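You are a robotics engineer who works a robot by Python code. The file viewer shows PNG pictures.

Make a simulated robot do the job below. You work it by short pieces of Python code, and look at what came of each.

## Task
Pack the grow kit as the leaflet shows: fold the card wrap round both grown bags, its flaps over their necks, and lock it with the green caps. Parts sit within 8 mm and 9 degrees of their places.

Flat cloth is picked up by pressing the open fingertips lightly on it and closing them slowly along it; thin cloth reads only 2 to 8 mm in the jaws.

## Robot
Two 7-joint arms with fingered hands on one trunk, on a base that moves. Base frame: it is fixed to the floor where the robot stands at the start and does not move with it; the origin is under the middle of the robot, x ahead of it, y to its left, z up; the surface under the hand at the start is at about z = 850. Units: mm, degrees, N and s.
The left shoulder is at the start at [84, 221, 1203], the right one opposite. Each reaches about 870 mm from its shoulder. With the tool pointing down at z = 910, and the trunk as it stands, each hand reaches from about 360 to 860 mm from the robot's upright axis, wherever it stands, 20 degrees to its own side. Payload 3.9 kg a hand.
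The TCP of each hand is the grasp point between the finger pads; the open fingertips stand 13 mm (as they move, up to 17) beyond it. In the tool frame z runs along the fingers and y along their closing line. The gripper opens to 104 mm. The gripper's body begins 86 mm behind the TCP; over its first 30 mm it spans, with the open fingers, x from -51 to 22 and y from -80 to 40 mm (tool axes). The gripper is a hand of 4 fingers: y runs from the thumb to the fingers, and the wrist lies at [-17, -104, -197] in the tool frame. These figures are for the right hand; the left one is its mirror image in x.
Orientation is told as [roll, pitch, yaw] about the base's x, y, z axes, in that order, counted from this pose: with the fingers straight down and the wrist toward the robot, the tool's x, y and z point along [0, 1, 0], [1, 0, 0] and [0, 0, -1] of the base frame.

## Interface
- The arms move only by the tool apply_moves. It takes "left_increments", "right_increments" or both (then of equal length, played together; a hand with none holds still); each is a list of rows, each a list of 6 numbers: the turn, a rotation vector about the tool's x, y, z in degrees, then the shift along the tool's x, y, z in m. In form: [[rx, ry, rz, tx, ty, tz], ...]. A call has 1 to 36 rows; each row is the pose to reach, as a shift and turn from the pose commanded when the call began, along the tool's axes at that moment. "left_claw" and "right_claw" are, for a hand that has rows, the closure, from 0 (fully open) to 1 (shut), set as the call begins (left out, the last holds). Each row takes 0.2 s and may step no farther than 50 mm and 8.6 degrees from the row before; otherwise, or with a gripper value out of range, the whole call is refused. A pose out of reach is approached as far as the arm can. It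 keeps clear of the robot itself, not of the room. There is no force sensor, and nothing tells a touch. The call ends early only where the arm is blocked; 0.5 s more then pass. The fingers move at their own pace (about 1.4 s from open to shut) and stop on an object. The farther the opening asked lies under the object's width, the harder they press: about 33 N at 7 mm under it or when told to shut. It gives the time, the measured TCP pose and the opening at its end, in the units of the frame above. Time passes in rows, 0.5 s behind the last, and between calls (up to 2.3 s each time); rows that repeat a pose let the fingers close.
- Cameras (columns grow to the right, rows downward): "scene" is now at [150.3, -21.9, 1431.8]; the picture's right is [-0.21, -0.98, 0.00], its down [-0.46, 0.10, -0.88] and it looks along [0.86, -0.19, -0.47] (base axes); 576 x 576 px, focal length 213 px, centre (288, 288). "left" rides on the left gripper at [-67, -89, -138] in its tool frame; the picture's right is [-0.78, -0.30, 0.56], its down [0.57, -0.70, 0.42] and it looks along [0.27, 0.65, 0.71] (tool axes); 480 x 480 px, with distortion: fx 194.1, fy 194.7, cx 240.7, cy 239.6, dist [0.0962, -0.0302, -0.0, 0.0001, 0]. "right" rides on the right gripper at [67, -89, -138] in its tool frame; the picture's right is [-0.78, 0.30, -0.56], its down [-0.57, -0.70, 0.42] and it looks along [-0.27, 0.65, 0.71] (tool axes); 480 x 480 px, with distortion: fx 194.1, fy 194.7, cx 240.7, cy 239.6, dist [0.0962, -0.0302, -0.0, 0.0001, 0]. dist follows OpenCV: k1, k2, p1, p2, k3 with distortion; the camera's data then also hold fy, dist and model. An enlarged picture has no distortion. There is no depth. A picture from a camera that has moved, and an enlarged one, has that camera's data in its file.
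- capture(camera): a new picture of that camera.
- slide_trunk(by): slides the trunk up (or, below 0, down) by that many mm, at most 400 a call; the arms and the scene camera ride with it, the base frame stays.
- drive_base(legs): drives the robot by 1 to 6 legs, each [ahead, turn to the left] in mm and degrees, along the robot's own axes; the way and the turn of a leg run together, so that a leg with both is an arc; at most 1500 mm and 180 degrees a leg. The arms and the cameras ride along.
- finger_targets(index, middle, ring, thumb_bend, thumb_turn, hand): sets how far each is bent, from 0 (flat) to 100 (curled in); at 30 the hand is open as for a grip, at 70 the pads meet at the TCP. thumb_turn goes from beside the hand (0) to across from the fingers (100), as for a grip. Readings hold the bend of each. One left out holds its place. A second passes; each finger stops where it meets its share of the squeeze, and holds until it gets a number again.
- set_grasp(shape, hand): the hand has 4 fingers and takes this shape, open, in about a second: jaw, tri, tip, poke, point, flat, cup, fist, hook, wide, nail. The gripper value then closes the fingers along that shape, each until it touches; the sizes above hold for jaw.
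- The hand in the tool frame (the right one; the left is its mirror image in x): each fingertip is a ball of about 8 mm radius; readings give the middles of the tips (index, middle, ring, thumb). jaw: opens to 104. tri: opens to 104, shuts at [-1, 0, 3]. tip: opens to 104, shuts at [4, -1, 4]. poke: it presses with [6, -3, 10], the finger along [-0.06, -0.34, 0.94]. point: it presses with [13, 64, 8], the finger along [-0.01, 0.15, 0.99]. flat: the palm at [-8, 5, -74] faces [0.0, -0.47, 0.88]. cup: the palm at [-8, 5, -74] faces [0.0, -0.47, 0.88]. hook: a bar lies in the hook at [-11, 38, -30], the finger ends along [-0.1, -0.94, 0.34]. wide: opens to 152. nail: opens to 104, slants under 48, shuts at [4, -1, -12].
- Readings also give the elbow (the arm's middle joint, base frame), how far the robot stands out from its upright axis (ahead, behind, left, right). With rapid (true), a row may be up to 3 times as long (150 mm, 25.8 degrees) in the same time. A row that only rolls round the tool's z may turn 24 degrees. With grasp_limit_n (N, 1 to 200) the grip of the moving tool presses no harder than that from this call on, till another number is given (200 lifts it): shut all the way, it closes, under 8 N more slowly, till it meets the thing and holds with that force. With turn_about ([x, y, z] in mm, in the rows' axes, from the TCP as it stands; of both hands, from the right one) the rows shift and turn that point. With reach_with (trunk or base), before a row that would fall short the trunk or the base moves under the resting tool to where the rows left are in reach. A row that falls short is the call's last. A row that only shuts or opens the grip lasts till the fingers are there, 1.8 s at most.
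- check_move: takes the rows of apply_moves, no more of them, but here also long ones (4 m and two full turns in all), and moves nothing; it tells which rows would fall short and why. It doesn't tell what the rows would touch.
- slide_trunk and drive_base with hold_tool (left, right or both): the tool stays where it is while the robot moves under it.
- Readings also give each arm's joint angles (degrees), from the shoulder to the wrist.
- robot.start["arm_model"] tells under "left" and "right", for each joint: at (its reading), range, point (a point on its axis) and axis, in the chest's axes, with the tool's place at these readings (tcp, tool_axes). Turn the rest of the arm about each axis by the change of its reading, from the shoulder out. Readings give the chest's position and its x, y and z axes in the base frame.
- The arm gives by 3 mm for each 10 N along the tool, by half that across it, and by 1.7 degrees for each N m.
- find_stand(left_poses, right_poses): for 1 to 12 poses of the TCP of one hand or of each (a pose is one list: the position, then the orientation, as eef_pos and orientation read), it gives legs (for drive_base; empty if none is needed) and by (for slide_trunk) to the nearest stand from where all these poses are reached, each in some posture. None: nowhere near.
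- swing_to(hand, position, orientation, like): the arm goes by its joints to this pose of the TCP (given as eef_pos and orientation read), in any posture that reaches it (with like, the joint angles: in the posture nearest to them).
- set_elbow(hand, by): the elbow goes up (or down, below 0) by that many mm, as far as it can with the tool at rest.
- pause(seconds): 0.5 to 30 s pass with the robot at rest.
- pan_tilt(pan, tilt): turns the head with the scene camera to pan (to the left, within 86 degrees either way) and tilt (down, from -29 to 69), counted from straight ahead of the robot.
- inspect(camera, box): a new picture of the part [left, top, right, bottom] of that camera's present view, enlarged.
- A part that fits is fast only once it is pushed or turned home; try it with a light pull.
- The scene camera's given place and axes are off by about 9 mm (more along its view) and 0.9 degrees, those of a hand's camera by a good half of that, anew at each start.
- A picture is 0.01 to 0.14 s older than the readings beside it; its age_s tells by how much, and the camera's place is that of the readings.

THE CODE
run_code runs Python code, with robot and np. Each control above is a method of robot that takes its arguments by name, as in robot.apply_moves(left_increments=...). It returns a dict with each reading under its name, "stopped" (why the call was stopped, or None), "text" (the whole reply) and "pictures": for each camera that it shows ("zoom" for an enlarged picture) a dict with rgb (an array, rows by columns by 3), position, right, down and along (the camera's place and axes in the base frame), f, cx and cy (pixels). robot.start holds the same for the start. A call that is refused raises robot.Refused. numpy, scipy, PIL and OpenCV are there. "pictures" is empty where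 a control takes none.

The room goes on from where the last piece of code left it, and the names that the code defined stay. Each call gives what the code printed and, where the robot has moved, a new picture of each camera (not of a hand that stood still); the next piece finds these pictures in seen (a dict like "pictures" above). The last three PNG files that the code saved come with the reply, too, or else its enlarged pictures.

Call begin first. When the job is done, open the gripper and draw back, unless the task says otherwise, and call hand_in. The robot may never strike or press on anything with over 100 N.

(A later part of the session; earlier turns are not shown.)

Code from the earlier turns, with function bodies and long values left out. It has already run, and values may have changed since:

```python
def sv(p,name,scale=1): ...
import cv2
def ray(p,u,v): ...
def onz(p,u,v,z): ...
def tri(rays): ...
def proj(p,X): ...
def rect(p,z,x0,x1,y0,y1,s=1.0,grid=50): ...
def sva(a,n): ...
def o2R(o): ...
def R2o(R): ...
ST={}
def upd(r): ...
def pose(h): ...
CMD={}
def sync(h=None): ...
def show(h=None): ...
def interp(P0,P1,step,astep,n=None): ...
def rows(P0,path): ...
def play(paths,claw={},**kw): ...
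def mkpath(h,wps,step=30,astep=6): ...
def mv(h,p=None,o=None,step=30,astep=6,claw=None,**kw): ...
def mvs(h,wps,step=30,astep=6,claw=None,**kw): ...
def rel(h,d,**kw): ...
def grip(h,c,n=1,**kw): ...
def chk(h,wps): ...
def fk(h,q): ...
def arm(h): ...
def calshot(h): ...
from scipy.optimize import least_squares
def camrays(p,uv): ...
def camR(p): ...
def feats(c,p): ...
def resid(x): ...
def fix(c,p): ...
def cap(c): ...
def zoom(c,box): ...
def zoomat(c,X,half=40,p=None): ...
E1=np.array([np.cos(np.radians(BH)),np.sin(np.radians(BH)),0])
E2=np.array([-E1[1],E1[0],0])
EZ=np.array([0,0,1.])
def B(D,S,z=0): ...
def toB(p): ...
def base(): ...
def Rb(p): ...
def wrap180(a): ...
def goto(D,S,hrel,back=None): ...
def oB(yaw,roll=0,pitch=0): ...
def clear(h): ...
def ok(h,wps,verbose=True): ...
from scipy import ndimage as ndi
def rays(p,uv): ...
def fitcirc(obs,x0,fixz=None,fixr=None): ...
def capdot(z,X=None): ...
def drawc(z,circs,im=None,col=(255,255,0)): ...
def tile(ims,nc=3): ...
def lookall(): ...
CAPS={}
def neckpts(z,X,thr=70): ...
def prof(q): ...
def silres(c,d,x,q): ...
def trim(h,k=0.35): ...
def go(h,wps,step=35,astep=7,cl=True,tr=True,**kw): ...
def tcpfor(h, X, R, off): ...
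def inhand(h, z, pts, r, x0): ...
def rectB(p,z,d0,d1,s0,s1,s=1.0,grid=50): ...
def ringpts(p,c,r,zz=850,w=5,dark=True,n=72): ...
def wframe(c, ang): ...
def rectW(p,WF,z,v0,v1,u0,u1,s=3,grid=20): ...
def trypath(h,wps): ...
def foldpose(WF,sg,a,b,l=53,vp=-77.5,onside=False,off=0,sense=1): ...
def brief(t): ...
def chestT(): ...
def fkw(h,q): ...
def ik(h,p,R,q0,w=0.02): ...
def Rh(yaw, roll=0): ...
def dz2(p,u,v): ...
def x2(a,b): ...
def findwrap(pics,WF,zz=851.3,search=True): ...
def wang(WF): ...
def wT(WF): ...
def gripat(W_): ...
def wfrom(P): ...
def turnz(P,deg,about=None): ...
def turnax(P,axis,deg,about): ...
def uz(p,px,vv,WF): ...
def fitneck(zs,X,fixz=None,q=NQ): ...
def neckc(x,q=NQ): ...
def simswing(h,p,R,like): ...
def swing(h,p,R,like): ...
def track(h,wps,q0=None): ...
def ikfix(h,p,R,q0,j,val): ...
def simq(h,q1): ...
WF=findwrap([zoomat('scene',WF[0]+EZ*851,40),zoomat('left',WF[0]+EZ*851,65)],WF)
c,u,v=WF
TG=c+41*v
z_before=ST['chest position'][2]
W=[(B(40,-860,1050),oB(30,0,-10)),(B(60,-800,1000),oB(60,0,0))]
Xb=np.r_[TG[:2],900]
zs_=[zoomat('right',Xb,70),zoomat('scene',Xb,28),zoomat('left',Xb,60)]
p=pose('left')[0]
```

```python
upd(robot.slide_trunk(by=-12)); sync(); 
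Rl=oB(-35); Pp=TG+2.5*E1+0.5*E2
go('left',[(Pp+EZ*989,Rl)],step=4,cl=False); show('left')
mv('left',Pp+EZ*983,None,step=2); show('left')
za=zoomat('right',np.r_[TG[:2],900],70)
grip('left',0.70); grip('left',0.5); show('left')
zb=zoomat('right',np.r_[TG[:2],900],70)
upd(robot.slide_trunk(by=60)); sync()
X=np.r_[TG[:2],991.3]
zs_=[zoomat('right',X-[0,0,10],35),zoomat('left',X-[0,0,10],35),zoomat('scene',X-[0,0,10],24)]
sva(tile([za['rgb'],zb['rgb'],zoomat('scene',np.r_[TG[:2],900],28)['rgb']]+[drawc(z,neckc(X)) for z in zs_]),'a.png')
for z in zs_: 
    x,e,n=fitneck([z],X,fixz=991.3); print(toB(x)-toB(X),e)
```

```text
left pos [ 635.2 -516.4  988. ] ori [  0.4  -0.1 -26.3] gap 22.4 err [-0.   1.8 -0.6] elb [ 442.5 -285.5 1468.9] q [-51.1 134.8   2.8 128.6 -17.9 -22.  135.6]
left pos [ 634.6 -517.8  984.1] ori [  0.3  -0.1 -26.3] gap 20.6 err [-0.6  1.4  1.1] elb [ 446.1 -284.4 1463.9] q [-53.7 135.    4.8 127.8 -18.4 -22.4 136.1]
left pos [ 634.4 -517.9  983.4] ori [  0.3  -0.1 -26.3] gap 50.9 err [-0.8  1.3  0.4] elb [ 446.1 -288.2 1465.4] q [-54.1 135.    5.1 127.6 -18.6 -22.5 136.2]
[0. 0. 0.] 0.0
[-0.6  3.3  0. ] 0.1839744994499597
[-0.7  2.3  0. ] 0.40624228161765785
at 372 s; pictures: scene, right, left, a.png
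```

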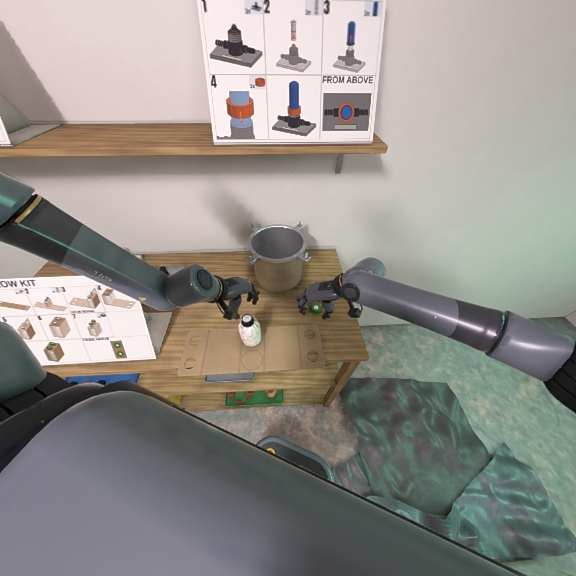

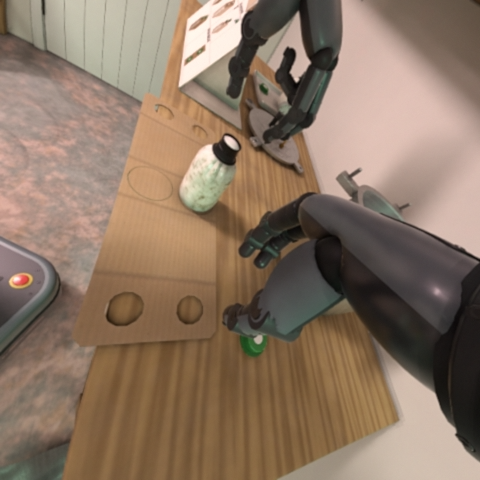

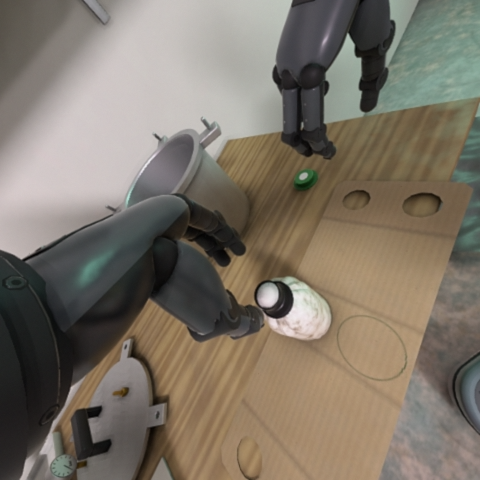

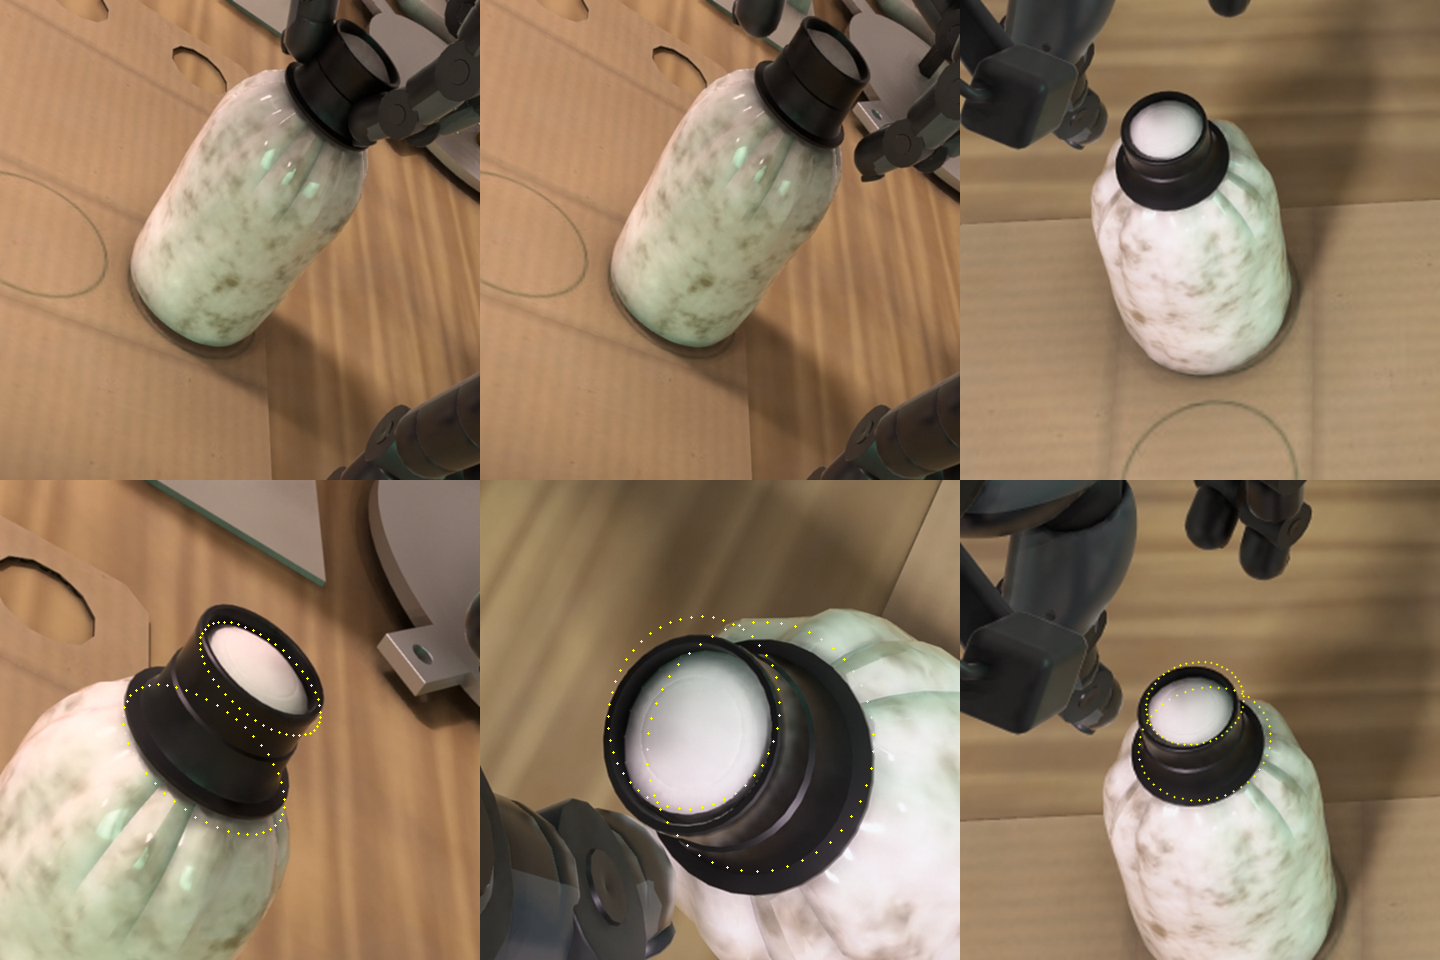

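```python
upd(robot.slide_trunk(by=70)); sync(); show(); print(ST['chest position'])
def simq(h,q1):
    q0=np.array(ST[h+'_joint angles']); print('q1',q1)
    for t in np.linspace(0,1,6):
        pts,tt,Rq=fkw(h,q0+(q1-q0)*t); print('  tcp',toB(tt),'tilt',round(np.degrees(np.arccos(min(1,-Rq[2,2]))),1),'wrist',toB(pts[5]),'elbow',toB(pts[3]))
tgt=B(110,-560,1150)
q1,e=ikfix('left',tgt,oB(-30),[20,45,-30,125,25,-85,45],1,45); print(e); simq('left',q1)
```

```text
left pos [ 635.1 -518.1 1112.5] ori [  0.4  -0.1 -26.3] gap 51.0 err [0. 0. 0.] elb [ 448.2 -286.9 1590.9] q [-53.8 134.9   4.9 127.7 -18.3 -22.4 135.9]
right pos [ 662.5 -727.8 1076.2] ori [ 0.   0.1 73.9] gap 46.9 err [0. 0. 0.] elb [  402.  -1068.1  1364.7] q [ 62.7  35.6 -78.   96.1  82.8 -43.5 -22.4]
[153.0, -670.1, 1455.3]
0.003855715996099377
q1 [-24.3  45.    3.1 140.8  32.6 -70.5  20.9]
  tcp [  95.5 -607.4 1113.1] tilt 0.3 wrist [  18.6 -534.4 1309.4] elbow [ -55.8 -350.5 1592.8]
  tcp [ 155.9 -578.1 1160.7] tilt 12.5 wrist [  30.6 -514.1 1333.9] elbow [-101.4 -284.2 1557.5]
  tcp [ 182.3 -535.3 1185.4] tilt 17.6 wrist [  35.3 -495.4 1348.5] elbow [-148.6 -240.9 1498. ]
  tcp [ 176.3 -506.7 1182.2] tilt 15.5 wrist [  34.9 -483.3 1353.2] elbow [-190.7 -226.4 1421.9]
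  tcp [ 148.3 -513.5 1163.2] tilt 8.5 wrist [  31.8 -481.9 1350.8] elbow [-223.6 -243.3 1339.8]
  tcp [ 110. -560. 1150.] tilt 0.0 wrist [  28.  -493.2 1346.5] elbow [-245.6 -290.5 1263.6]
at 373 s; pictures: scene, right, left
```

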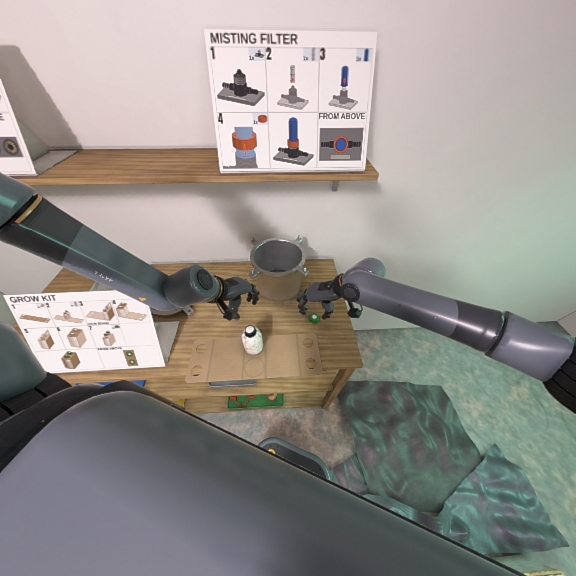

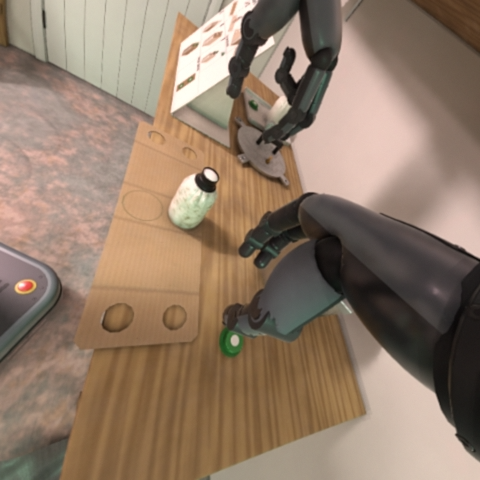

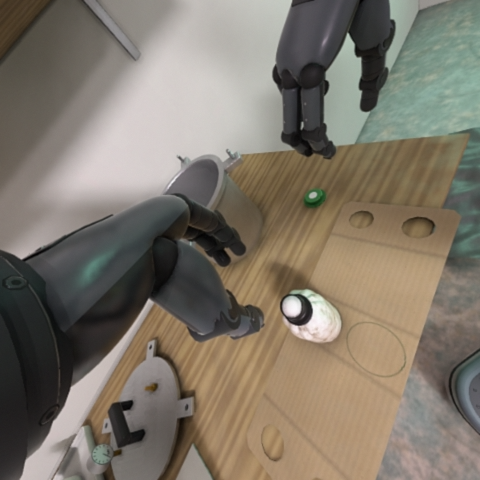

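```python
swing('left',tgt,oB(-30),q1); show('left'); clear('left')
def neckpts(z,X,thr=62):
    im=cv2.GaussianBlur(z['rgb'].astype(np.float32),(0,0),1.0)
    m=(im[...,0]<thr)&(im[...,0]<1.7*im[...,2]+6)
    m=ndi.binary_opening(ndi.binary_closing(m,iterations=3),iterations=2)
    lab,n=ndi.label(ndi.binary_fill_holes(m)); c=proj(z,np.array(X)-[0,0,12]).round().astype(int)
    l=lab[min(max(c[1],0),lab.shape[0]-1),min(max(c[0],0),lab.shape[1]-1)]
    if l==0: return None
    return max(cv2.findContours((lab==l).astype(np.uint8),cv2.RETR_EXTERNAL,cv2.CHAIN_APPROX_NONE)[0],key=len)[::4,0].astype(float)
def toW(X,W_=None):
    c,u,v=W_ or WF; X=np.asarray(X,float); return np.array([(X[:2]-c[:2])@v[:2],(X[:2]-c[:2])@u[:2]])
def bagview(cam,X):
    p=cap(cam); zn=zoomat(cam,X-[0,0,10],35 if cam!='scene' else 24,p); zc=zoomat(cam,WF[0]-41*WF[2]+EZ*851,60 if cam!='scene' else 24,p)
    x,e,n=fitneck([zn],X,fixz=991.3); cc=(WF[0]-41*WF[2])[:2]
    k,e2=fitcirc([(zc,ringpts(zc,cc,35,851.3,w=5))],[*cc,851.3,35],fixz=851.3,fixr=35)
    print(cam,'neck',toW(x),round(e,2),'circle',toW(k),round(e2,2),'neck err',toW(x)-toW(k)-[82,0]); return zn
ZS=[]
for w in [(TG+EZ*1070+E2*20,oB(-30)),(TG+EZ*1045,oB(-20))]:
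    go('left',[w],cl=False); ZS.append(bagview('left',X)); show('left')
ZS.append(bagview('right',X)); ZS.append(bagview('scene',X))
x,e,n=fitneck(ZS,X); print(toW(x),x[2],e,n)
sva(tile([drawc(z,neckc(x)) for z in ZS],4),'a.png')
```

```text
left pos [ 642.2 -468.6 1150.7] ori [  0.2  -0.1 -21.4] gap 51.0 err [ 0.6 -0.1  0.5] elb [ 248.9 -252.5 1264.4] q [-24.6  45.6   3.3 141.   32.9 -70.3  21.2]
left TCP(B) [ 110.8 -560.3 1150.7] elbow [-244.9 -288.8 1265.1] clear leaflet/shelf {'upper': (386, 545), 'fore': (290, 276), 'hand': (249, 225), 'cam': (355, 340)}
left neck [40.2  4.1] 0.21 circle [-40.    0.6] 0.31 neck err [-1.8  3.4]
left pos [ 628.9 -500.5 1069.9] ori [  0.1  -0.1 -21.3] gap 51.0 err [-0.6 -0.1 -0.1] elb [ 233.2 -276.9 1247.1] q [-25.3  39.9 -10.6 133.7  17.8 -61.1  23.1]
left neck [40.2 13.2] 5.77 circle [-40.4   0.6] 0.3 neck err [-1.4 12.6]
left pos [ 632.6 -518.9 1044.6] ori [ -0.2   0.  -11.2] gap 51.0 err [-0.2  0.8 -0.3] elb [ 230.2 -317.1 1213.6] q [-22.5  31.4 -17.  128.6   3.  -63.6  32.9]
right neck [40.9  4.4] 0.54 circle [-40.  -0.] 0.28 neck err [-1.   4.5]
scene neck [43.6 23.4] 42.62 circle [-40.9  -0.7] 0.31 neck err [ 2.5 24.1]
[40.4  4.1] 990.8282599908418 8.202941001106753 4
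at 379 s; pictures: scene, left, a.png
```

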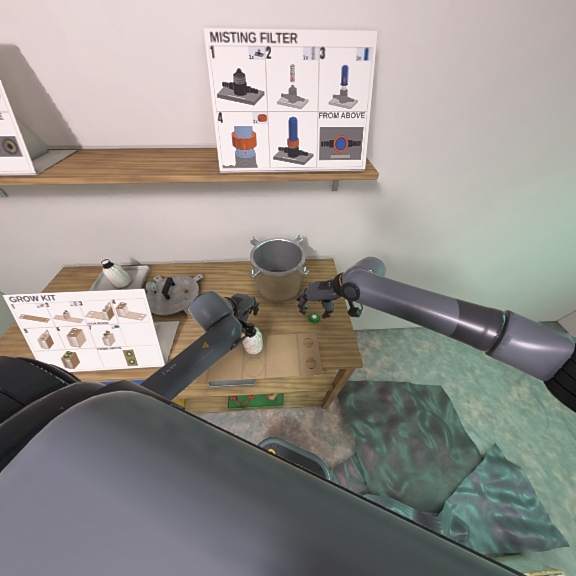

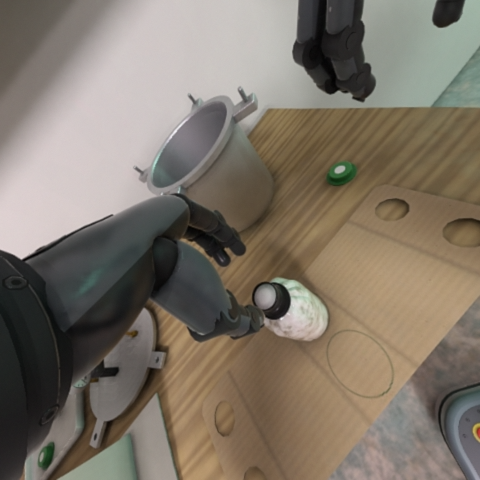

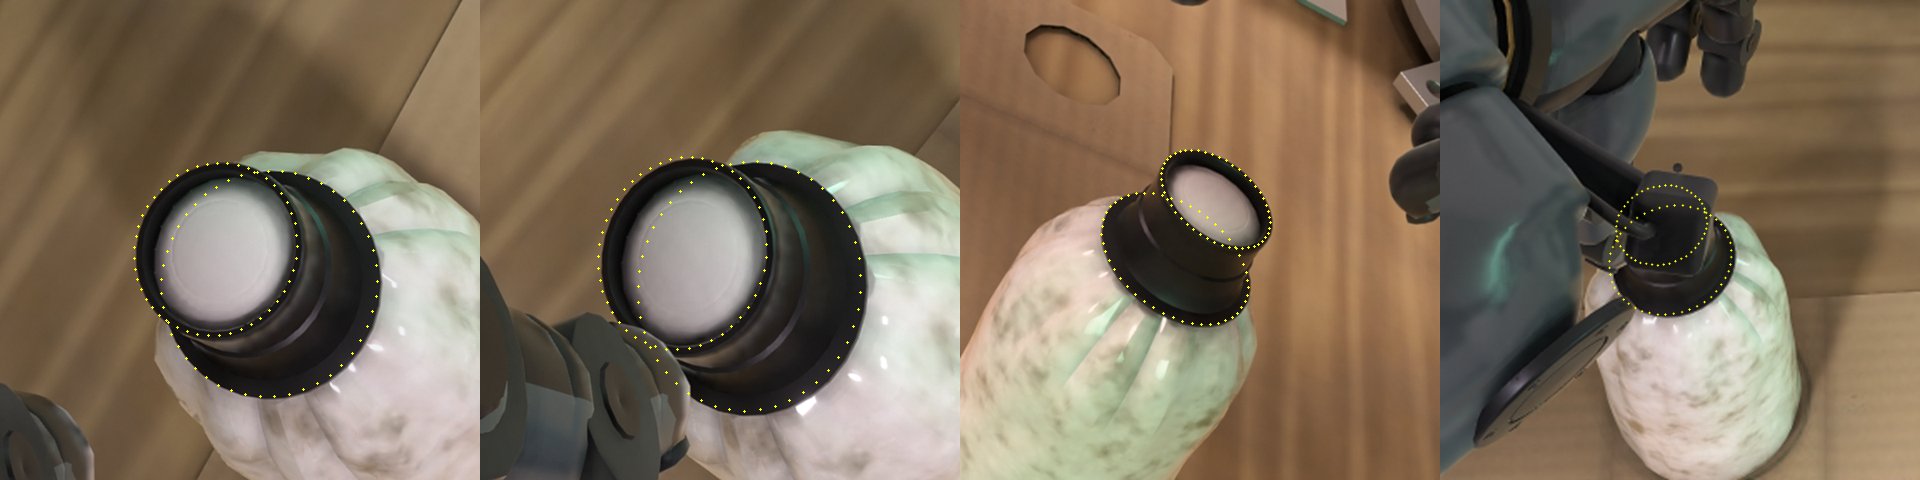

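```python
def W3(vv,uu,z,W_=None):
    c,u,v=W_ or WF; return c+vv*v+uu*u+EZ*z
def nudge(h,at,d,R):
    P=tcpfor(h,W3(at[0],at[1],983.5),R,[-1,0.9,0])
    go(h,[(P+EZ*25,R),(P,R)],step=10,cl=False); show(h)
    grip(h,1.0,grasp_limit_n=15); print(ST[h+'_fingertips'])
    dd=d[0]*WF[2]+d[1]*WF[1]; P=CMD[h][0]
    mvs(h,[(P+EZ*3.5,None),(P+EZ*3.5+dd,None),(P+EZ*3.5+dd,None),(P+dd-EZ*0.3,None)],step=1.2); show(h)
    grip(h,0.7); grip(h,0.5)
    rel(h,(0,0,30),step=10)
nudge('left',(40.2,4.2),(1.4,-3.8),oB(-30))
ZS=[]
for w in [(TG+EZ*1070+E2*20,oB(-30)),(TG+EZ*1060+E2*40,oB(-10))]:
    go('left',[w],cl=False); ZS.append(bagview('left',X))
ZS.append(bagview('right',X))
```

```text
left pos [ 630.7 -517.7  983.6] ori [  0.    0.1 -21.2] gap 51.0 err [ 0.3 -0.7  0.1] elb [ 234.6 -303.1 1225.4] q [-22.6  34.6 -19.  119.5   9.2 -50.4  24.1]
[[-9.5, 19.6, 3.7], [10.7, 18.8, 3.5], [30.0, -7.6, -59.2], [0.3, -20.7, 2.3]]
left pos [ 631.5 -520.2  984.7] ori [  0.    0.  -21.2] gap 21.8 err [-0.8  0.4  1.5] elb [ 234.1 -305.3 1220.8] q [-22.2  34.2 -19.3 119.3   8.8 -50.7  24.3]
left neck [40.6  3.7] 0.12 circle [-40.7   1.4] 0.29 neck err [-0.6  2.2]
left neck [40.7  3.6] 0.17 circle [-39.9   1.5] 0.3 neck err [-1.4  2.1]
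right neck [41.2  3. ] 0.58 circle [-40.   -0.3] 0.28 neck err [-0.8  3.3]
at 392 s; pictures: scene, left, 608_zoom.png, 610_zoom.png, 611_zoom.png
```

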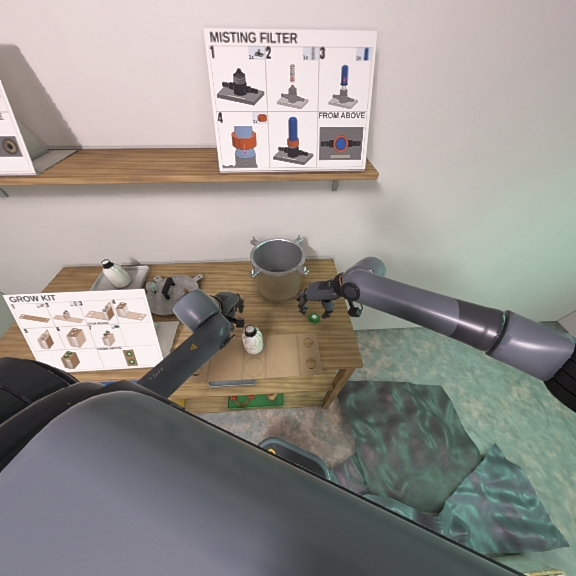

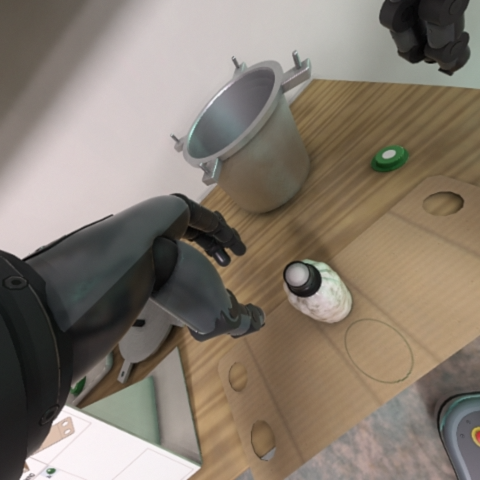

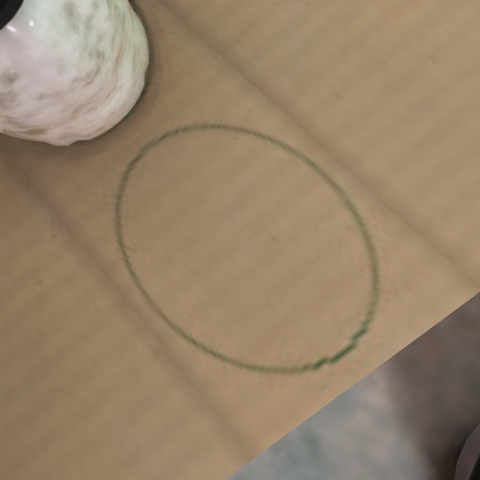

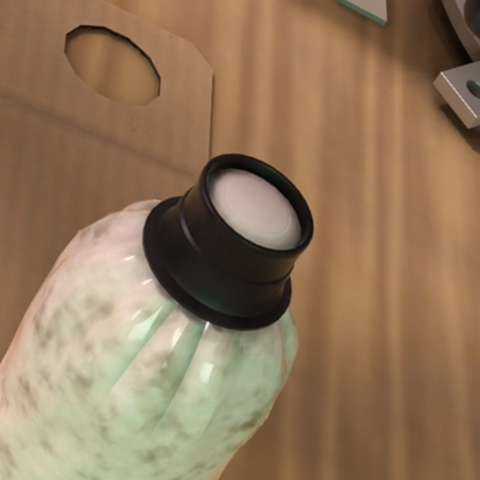

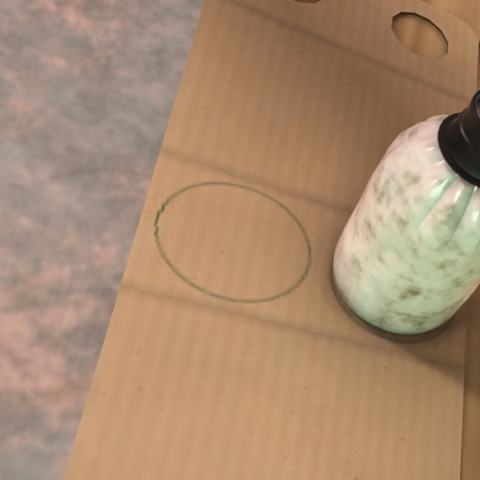

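```python
nudge('left',(40.4,3.6),(1.6,-4.8),oB(-30))
ZS=[]
for w in [(TG+EZ*1070+E2*20,oB(-30)),(TG+EZ*1060+E2*40,oB(-10))]:
    go('left',[w],cl=False); ZS.append(bagview('left',X))
ZS.append(bagview('right',X)); sva(tile([z['rgb'] for z in ZS]),'a.png')
```

```text
left pos [ 629.8 -516.4  983.6] ori [  0.    0.3 -21.1] gap 49.1 err [-0.4  0.5  0.1] elb [ 234.5 -298.8 1222.6] q [-22.7  35.3 -19.5 119.7   8.8 -50.3  25.2]
[[-8.5, 20.7, 3.6], [11.2, 19.1, 3.5], [29.7, -7.1, -55.0], [-0.2, -21.2, 3.4]]
left pos [ 632.3 -521.   984.8] ori [ -0.1   0.3 -21.1] gap 22.9 err [-0.3  0.4  1.6] elb [ 236.4 -304.5 1219.5] q [-21.9  34.9 -19.9 119.3   8.5 -50.9  25.4]
left neck [42.4  0.8] 0.21 circle [-39.4   0.8] 0.3 neck err [-0.2  0. ]
left neck [42.1  0.5] 0.23 circle [-39.5  -1. ] 0.32 neck err [-0.4  1.5]
right neck [42.7  0.7] 0.54 circle [-39.5  -0.4] 0.29 neck err [0.2 1.1]
at 404 s; pictures: scene, a.png
```

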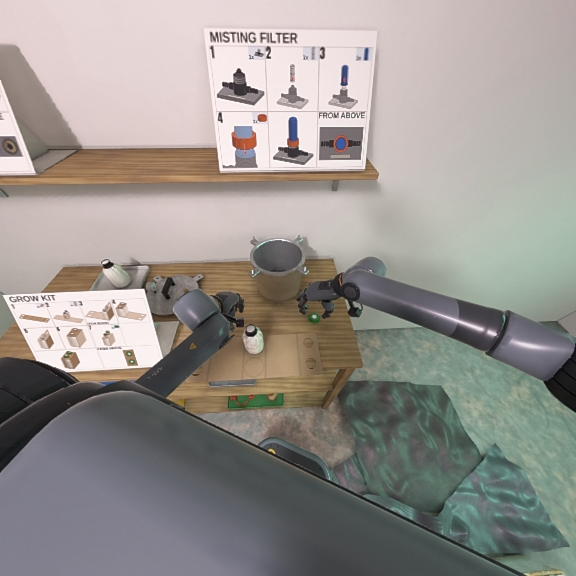

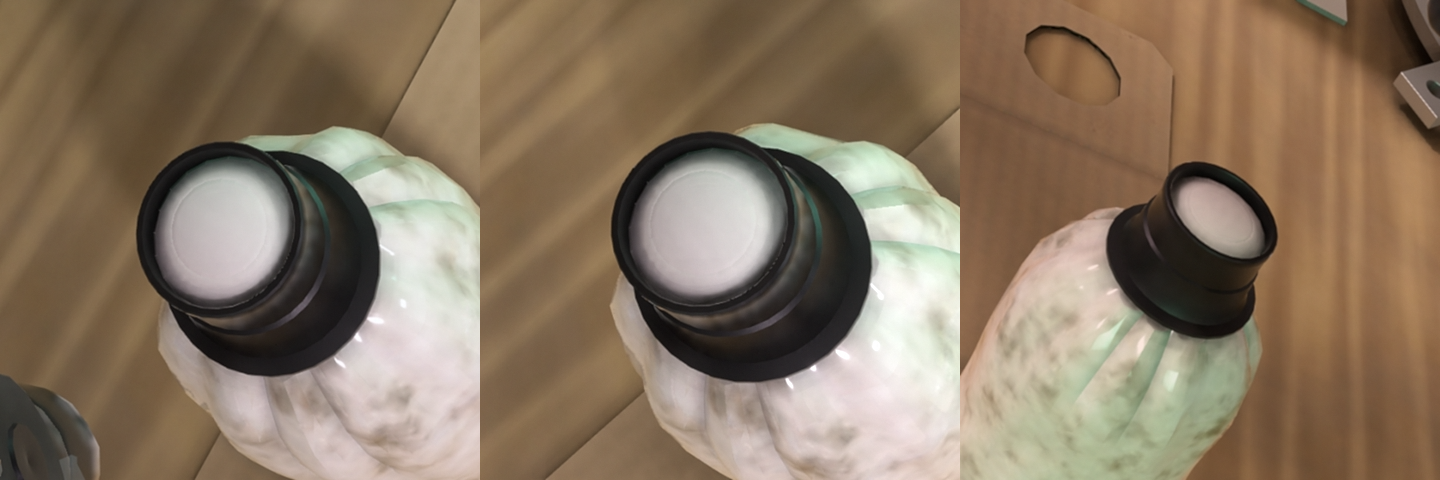

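```python
def oH(yaw,roll=0,pitch=0): return o2R((roll,pitch,base()[2]+yaw))
go('left',[(Rb((590,190,1210)),oH(-5))]); go('right',[(B(40,-900,1110),oB(20,0,-10)),(Rb((500,-260,1170)),oH(0,0,-15))],cl=False); show()
upd(robot.slide_trunk(by=-30)); sync(); print(ST['chest position'])
r=goto(-350,220,-42,back=True)
upd(robot.pan_tilt(pan=40,tilt=45)); show(); clear('left')
```

```text
left TCP(B) [ 213.4 -748.6 1209.5] elbow [ -64.6 -449.7 1235.1] clear leaflet/shelf {'upper': (258, 382), 'fore': (266, 172), 'hand': (435, 107), 'cam': (510, 229)}
left pos [ 772.4 -639.6 1209.8] ori [  0.2  -0.3 -20.2] gap 50.7 err [-1.1  0.4 -0. ] elb [ 451.  -386.8 1230.4] q [ 22.8  30.9 -19.3 115.5  22.2 -88.9  30.5]
right pos [  566.9 -1052.1  1169.5] ori [  0.3 -15.  -15.4] gap 46.9 err [-2.1 -0.5 -0.3] elb [  109.9 -1183.4  1392.6] q [  0.2  81.4 -33.5 135.6   5.6 -50.9  79.4]
[153.6, -669.3, 1423.1]
[[0.0, -69.43149935255889], [-907.2929711385844, 0.0], [0.0, 51.2314993525589]] -> base [-371.1  224. ] -41.400000000000006 stopped None
left pos [ 650.4   77.4 1179.9] ori [  0.2  -0.3 -37.7] gap 50.7 err [ 0.1 -0.3  0. ] elb [ 419.9  416.5 1205.9] q [ 22.9  31.2 -19.5 115.4  22.3 -88.7  30.7]
right pos [ 329.3 -252.6 1139.4] ori [  0.2 -15.  -32.7] gap 46.9 err [-0.2  0.   0. ] elb [-146.  -243.4 1364.7] q [  0.2  81.4 -33.6 135.5   5.5 -50.8  79.4]
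left TCP(B) [ 201.5  -21.9 1179.9] elbow [  26.   348.2 1205.4] clear leaflet/shelf {'upper': (219, 310), 'fore': (163, 162), 'hand': (109, 130), 'cam': (198, 245)}
at 423 s; pictures: scene, right, left
```

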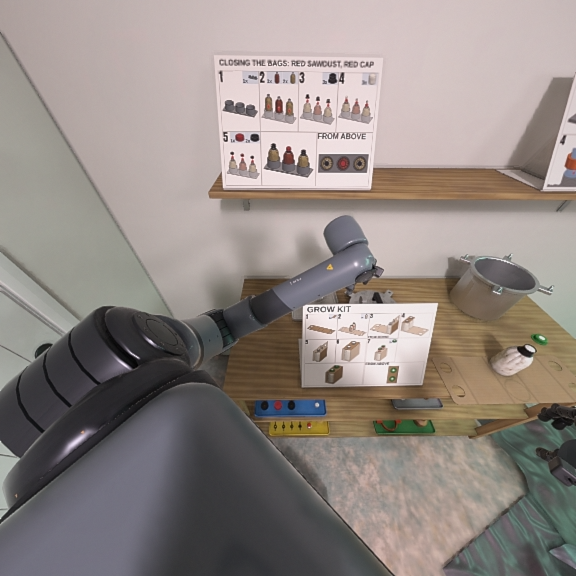

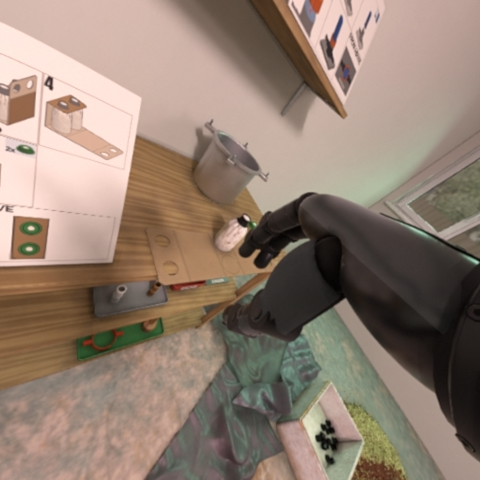

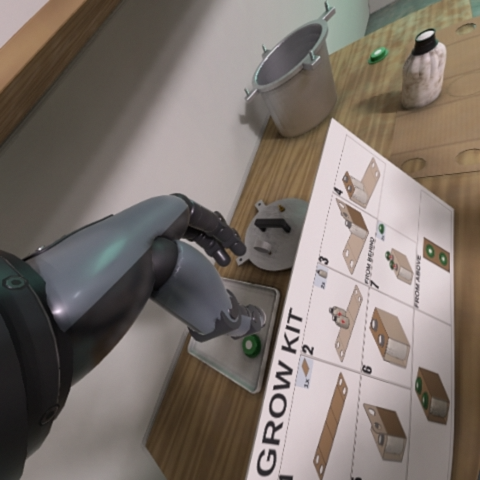

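```python
Rc=oB(-52); c=CAPS['nc']
grip('left',0.45,grasp_limit_n=10)
for w in [(B(280,90,1180),Rc),(B(350,110,1060),Rc)]:
    go('left',[w]); show('left')
obs=[]; z=zoomat('left',c[:3],40); obs.append((z,capdot(z,c[:3])))
Pc=tcpfor('left',[c[0],c[1],866.3],Rc,[-1,0.9,0])
for dz in (110,60):
    go('left',[(Pc+EZ*dz,Rc)]); show('left'); z=zoomat('left',c[:3],40); obs.append((z,capdot(z,c[:3])))
for o in obs: print(fitcirc([o],c,fixz=867))
```

```text
left TCP(B) [ 281.1   93.4 1176.3] elbow [  22.9  422.4 1217.1] clear leaflet/shelf {'upper': (284, 308), 'fore': (194, 72), 'hand': (137, 60), 'cam': (176, 166)}
left pos [ 711.6  203.4 1176.3] ori [ -0.3  -0.1 -43.2] gap 56.4 err [ 0.4  2.3 -2.4] elb [ 406.9  487.9 1216.6] q [ 13.3  40.7  -0.9 114.   40.6 -82.9  10.8]
left TCP(B) [ 350.2  110.5 1062.2] elbow [  19.8  412.1 1209.5] clear leaflet/shelf {'upper': (275, 314), 'fore': (133, 79), 'hand': (123, 81), 'cam': (81, 183)}
left pos [ 777.3  230.7 1062.2] ori [ -0.1   0.  -43.2] gap 56.4 err [0.1 0.3 1.4] elb [ 405.5  479.9 1211.9] q [ 13.9  38.5  -4.   91.9  41.2 -65.2  -2. ]
left TCP(B) [357.3  78.8 978.3] elbow [  17.4  371.9 1199.7] clear leaflet/shelf {'upper': (241, 320), 'fore': (68, 156), 'hand': (91, 158), 'cam': (42, 255)}
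left pos [789.2 200.5 978.3] ori [  0.    0.  -43.2] gap 56.4 err [ 0.2 -0.6  1.3] elb [ 410.3  437.2 1201.9] q [ 18.5  32.4 -10.2  75.9  37.8 -53.3  -5.2]
left TCP(B) [354.1  81.5 928.3] elbow [  13.3  359.2 1195.1] clear leaflet/shelf {'upper': (232, 326), 'fore': (50, 205), 'hand': (77, 207), 'cam': (54, 303)}
left pos [785.6 202.7 928.3] ori [  0.   -0.1 -43.2] gap 56.4 err [-2.1  0.8  1.3] elb [ 404.7  425.5 1195.2] q [ 19.5  29.9 -12.   67.3  38.4 -46.3  -8.7]
(array([791.1, 203.4, 867. ,   9.1]), 0.05824130826678449)
(array([791.8, 202.6, 867. ,   9.1]), 0.04118410630357939)
(array([791.4, 202.5, 867. ,   9.1]), 0.03957493031370146)
at 429 s; pictures: scene, left, 650_zoom.png, 654_zoom.png, 658_zoom.png
```

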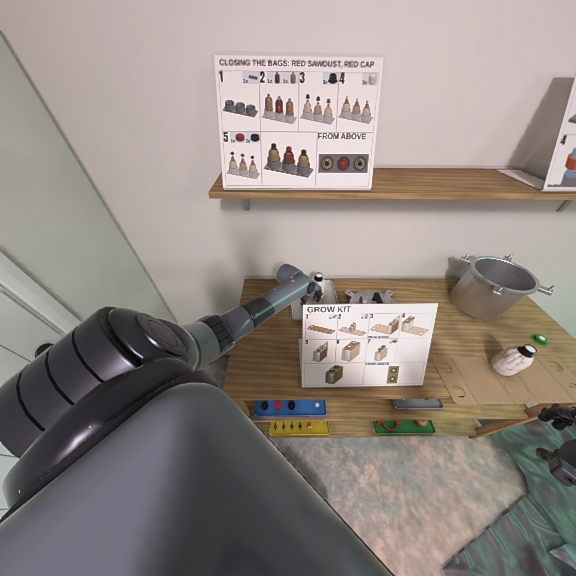

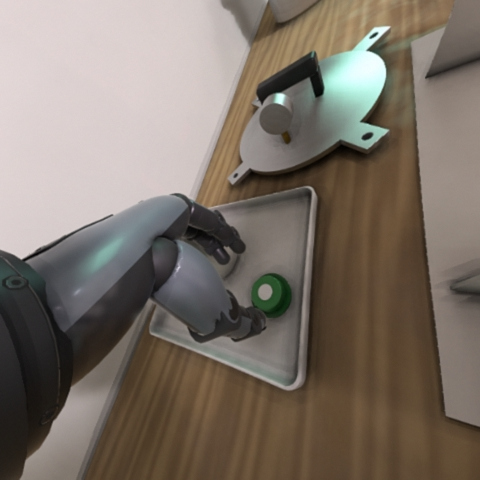

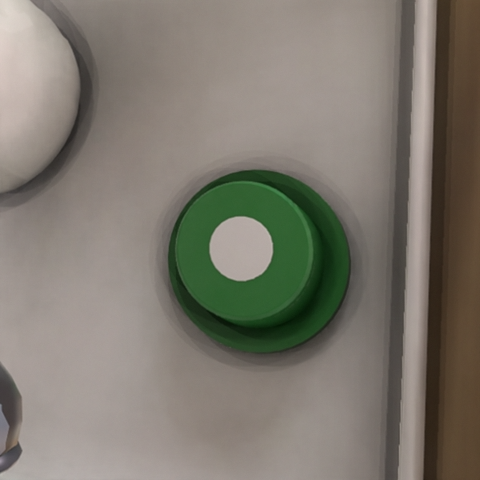

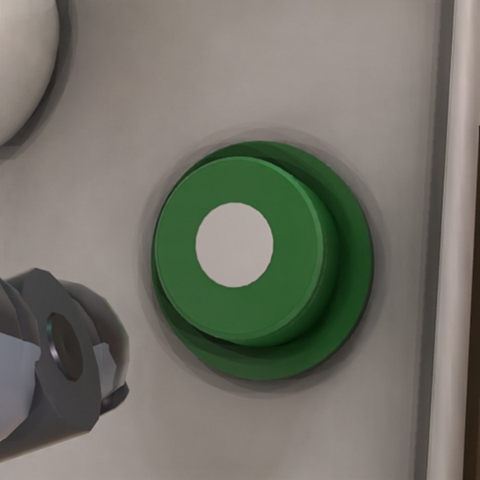

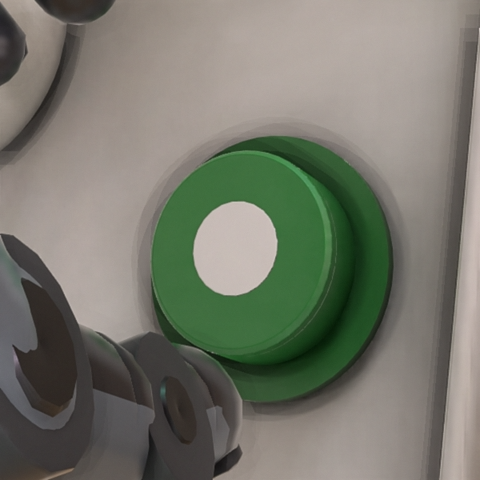

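```python
upd(robot.set_elbow(hand='left',by=55)); trim('left'); clear('left')
Pc=tcpfor('left',[791.4,202.6,866.3],Rc,[-1,0.9,0])
go('left',[(Pc+EZ*25,Rc),(Pc+EZ*10,Rc)],step=12); show('left')
mv('left',Pc,None,step=5); show('left'); clear('left')
grip('left',1.0,grasp_limit_n=10); show('left'); print(ST['left_fingertips'])
rel('left',(0,0,35),step=8); show('left'); print(ST['left_fingertips'])
z0=zoom('left',[200,235,300,335]); sv(z0,'a.png')
```

```text
left TCP(B) [356.   82.5 927.5] elbow [  59.7  396.  1246. ] clear leaflet/shelf {'upper': (257, 262), 'fore': (65, 195), 'hand': (79, 206), 'cam': (56, 303)}
left TCP(B) [358.7  80.2 891.8] elbow [  56.3  370.9 1236.2] clear leaflet/shelf {'upper': (234, 269), 'fore': (56, 220), 'hand': (83, 242), 'cam': (76, 336)}
left TCP(B) [358.3  81.5 876.3] elbow [  55.2  358.5 1233.5] clear leaflet/shelf {'upper': (223, 271), 'fore': (54, 229), 'hand': (88, 257), 'cam': (83, 351)}
left pos [789.7 203.3 876.3] ori [ -0.1  -0.2 -43.6] gap 56.4 err [-0.2  0.5  0. ] elb [ 443.9  430.7 1230.6] q [ 28.5  40.1 -42.1  55.2  56.5 -27.6  -0.6]
left pos [790.8 203.3 867.6] ori [ -0.1  -0.3 -43.6] gap 56.3 err [0.7 0.8 1.3] elb [ 449.   420.3 1231.5] q [ 29.6  38.5 -42.6  51.7  58.4 -26.3  -3.1]
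left TCP(B) [359.4  81.3 867.6] elbow [  51.4  349.5 1231.6] clear leaflet/shelf {'upper': (217, 276), 'fore': (50, 236), 'hand': (89, 267), 'cam': (88, 359)}
left pos [790.3 203.6 867.6] ori [ -0.1   0.  -43.6] gap 46.1 err [0.2 1.1 1.3] elb [ 449.   420.3 1231.5] q [ 29.7  38.5 -42.7  51.8  58.3 -26.5  -2.9]
[[-9.0, 29.4, 3.4], [10.7, 28.4, 3.3], [29.9, -7.0, -54.4], [0.3, -33.4, 2.6]]
left pos [790.3 202.4 900.4] ori [ -0.1  -0.1 -43.6] gap 30.9 err [ 0.2 -0.1 -0.9] elb [ 448.3  447.5 1237.1] q [ 27.1  43.  -40.5  61.4  53.7 -30.7   3.2]
[[-8.7, 19.8, 3.6], [10.9, 22.8, 5.1], [29.7, -6.7, -60.2], [0.8, -29.3, 3.1]]
at 435 s; pictures: scene, left, a.png
```

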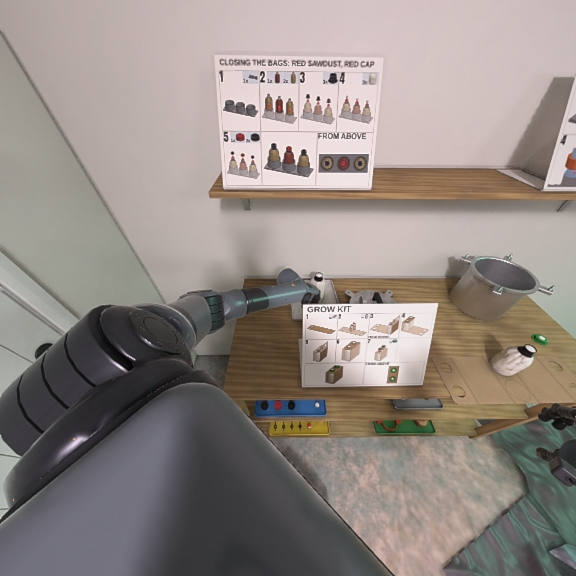

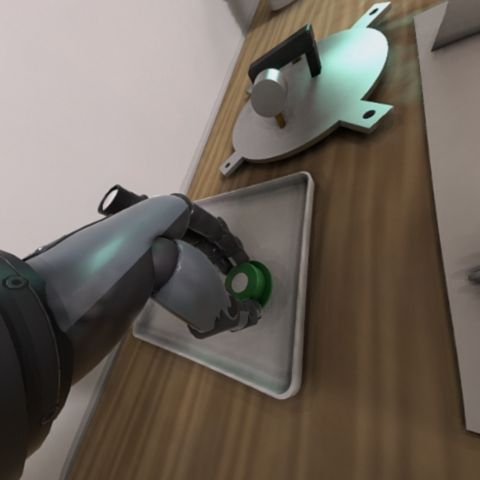

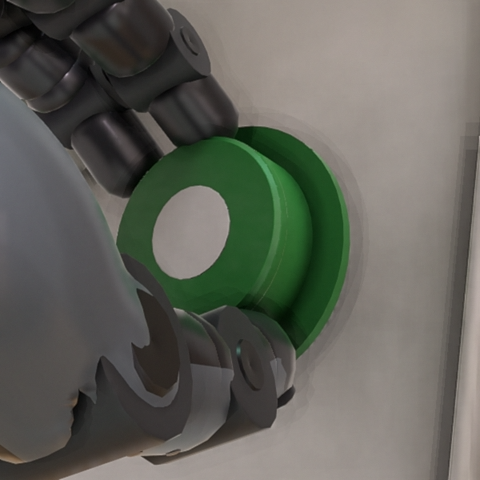

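```python
trim('left'); mv('left',Pc+EZ*4.5,None,step=6); show('left')
grip('left',0.5); rel('left',(0,0,40),step=12); trim('left')
z=zoomat('left',c[:3],40); x,e=fitcirc([(z,capdot(z,c[:3]))],c,fixz=867); print(x,e)
Pc=tcpfor('left',[x[0],x[1],867.9],Rc,[-1,0.9,0])
go('left',[(Pc+EZ*20,Rc),(Pc+EZ*8,Rc)],step=10,cl=False); mv('left',Pc,None,step=4); show('left')
grip('left',1.0,grasp_limit_n=10); show('left'); print(ST['left_fingertips'])
z0=zoom('left',[200,235,300,335]); sv(z0,'a.png')
```

```text
left pos [791.7 201.2 870.5] ori [ -0.1   0.  -43.8] gap 30.1 err [ 1.6 -1.3 -0.3] elb [ 448.8  425.5 1232.8] q [ 29.3  39.  -42.   52.8  57.8 -27.1  -2.6]
[790.3 204.6 867.    9.2] 0.03404087840117276
left pos [788.1 203.6 866.8] ori [ -0.1   0.1 -43.1] gap 52.2 err [-0.8 -0.9 -1.1] elb [ 445.9  422.5 1229.8] q [ 28.5  38.7 -41.4  53.3  56.4 -27.   -1.5]
left pos [788.8 203.5 867.5] ori [ -0.1   0.  -43.1] gap 33.2 err [-0.1 -1.  -0.4] elb [ 445.9  422.5 1229.8] q [ 28.4  38.8 -41.4  53.4  56.3 -27.   -1.4]
[[-9.7, 21.2, 4.2], [11.2, 24.4, 4.6], [30.2, -7.3, -54.5], [0.3, -28.3, 3.3]]
at 443 s; pictures: scene, left, a.png
```

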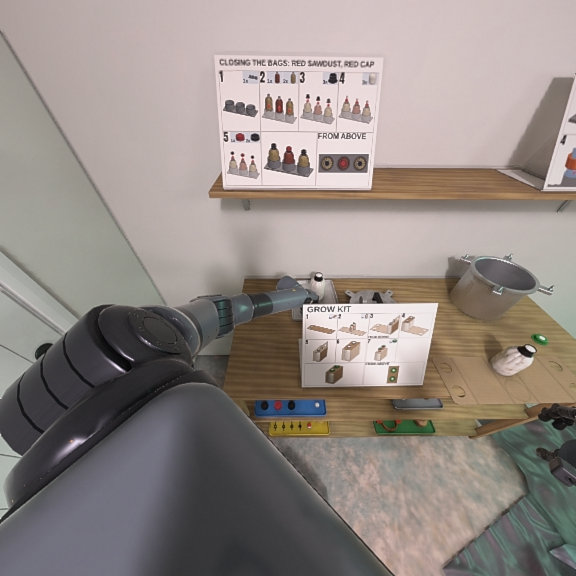

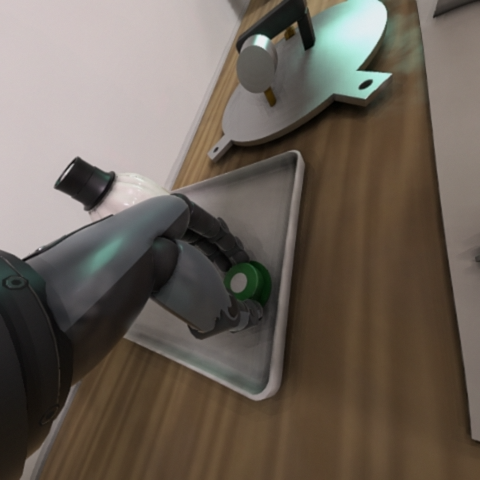

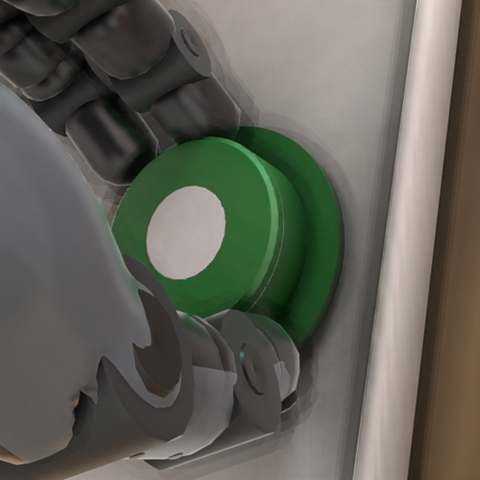

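```python
def circpose(h,z,pts,r=9.12,x0=(0,0,0)):
    p,R=pose(h); c=R.T@(z['position']-p); d=rays(z,pts)@R
    def f(x):
        n=np.array([x[3],x[4],1.]);n/=np.linalg.norm(n)
        X=c+d*(((x[:3]-c)@n)/(d@n))[:,None]; return np.linalg.norm(X-x[:3],axis=1)-r
    s=least_squares(f,np.r_[x0,0,0],loss='soft_l1',f_scale=0.1)
    return s.x[:3],np.degrees(np.arctan(s.x[3:])),round(float(np.median(np.abs(s.fun))),3)
def capinhand(h):
    z=zoomat(h,pose(h)[0],40); cd=capdot(z,pose(h)[0])
    o=circpose(h,z,cd) if cd is not None else None; print('cap in hand (centre, axis lean x,y deg)',o); return z,o
capinhand('left')
rel('left',(0,0,35),step=8); show('left'); print(ST['left_fingertips'])
z,o=capinhand('left'); sv(z,'a.png')
```

```text
cap in hand (centre, axis lean x,y deg) (array([ 3.6, -3.8,  1.7]), array([ 0.9, -0.2]), 0.043)
left pos [788.8 205.2 901.8] ori [ -0.1   0.1 -43.1] gap 32.1 err [-0.1  0.7 -1.1] elb [ 447.1  454.7 1243.2] q [ 26.4  44.  -41.   63.   52.8 -30.7   5.5]
[[-9.3, 22.4, 3.5], [11.2, 24.4, 4.6], [29.6, -5.2, -63.6], [0.3, -25.4, 2.9]]
cap in hand (centre, axis lean x,y deg) None
at 445 s; pictures: scene, left, a.png
```

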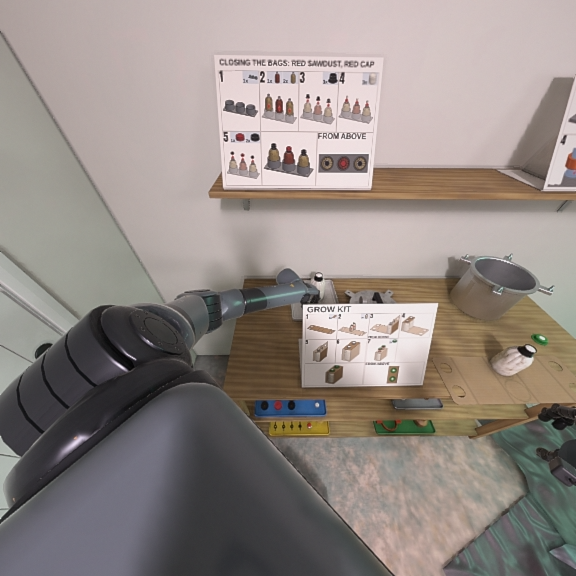

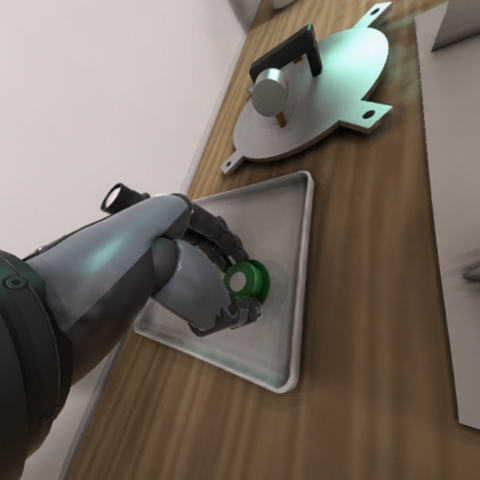

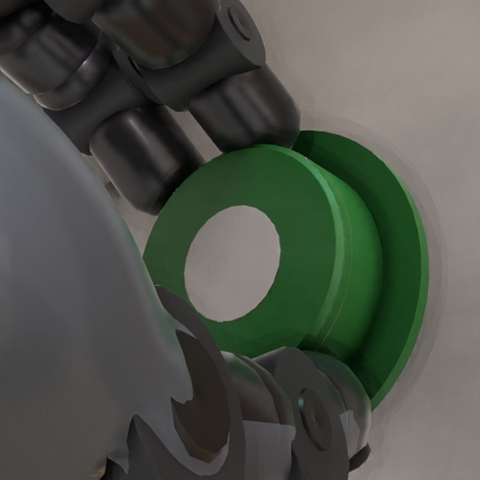

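```python
def capdot(z,X=None):
    im=cv2.GaussianBlur(z['rgb'].astype(np.float32),(0,0),0.8)
    g=(im[...,1]>1.25*im[...,0])&(im[...,1]>1.15*im[...,2])&(im[...,1]>15)
    g=ndi.binary_opening(g,iterations=2); lab,n=ndi.label(g)
    if n==0: return None
    c0=proj(z,X) if X is not None else np.array(im.shape[:2])/2
    cand=[(np.linalg.norm(np.array(ndi.center_of_mass(lab==i))[::-1]-c0),i) for i in range(1,n+1) if (lab==i).sum()>1500]
    if not cand: return None
    g=lab==min(cand)[1]
    hull=np.zeros(g.shape,np.uint8); cv2.fillConvexPoly(hull,cv2.convexHull(np.argwhere(g)[:,::-1].astype(np.int32)),1)
    red=im[...,0]; cand=(hull>0)&~g; dt=ndi.distance_transform_edt(cand&(red>np.median(red[g])*1.8))
    cy,cx=np.unravel_index(np.argmax(dt),dt.shape); r0=dt.max()
    if r0<6: return None
    out=[]; rr=np.arange(0.6*r0,2.2*r0,0.25)
    for t in np.linspace(0,2*np.pi,120,endpoint=False):
        xs,ys=cx+rr*np.cos(t),cy+rr*np.sin(t); v=ndi.map_coordinates(red,[ys,xs],order=1,mode='nearest')
        j=np.argmin(np.gradient(v)[8:-16])+8; hi,lo=v[j-8],v[j+12]
        if not g[int(np.clip(ys[j+14],0,g.shape[0]-1)),int(np.clip(xs[j+14],0,g.shape[1]-1))]: continue
        k=j-8+np.argmax(v[j-8:j+13]<(hi+lo)/2); f=(v[k-1]-(hi+lo)/2)/(v[k-1]-v[k]+1e-9); r=rr[k-1]+f*0.25
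        out.append([cx+r*np.cos(t),cy+r*np.sin(t)])
    return np.array(out) if len(out)>40 else None
print([fitcirc([(o[0],capdot(o[0],c[:3]))],c,fixz=867)[0] for o in obs], [round(fitcirc([(o[0],capdot(o[0],c[:3]))],c,fixz=867)[0][3],2) for o in obs])
z,o=capinhand('left')
```

```text
[array([791.1, 203.4, 867. ,   9. ]), array([791.8, 202.6, 867. ,   9.1]), array([791.4, 202.4, 867. ,   9. ])] [np.float64(9.04), np.float64(9.11), np.float64(9.04)]
cap in hand (centre, axis lean x,y deg) (array([ 3.2, -0.7,  1.1]), array([-0.7, -1. ]), 0.023)
at 445 s; pictures: 688_zoom.png
```

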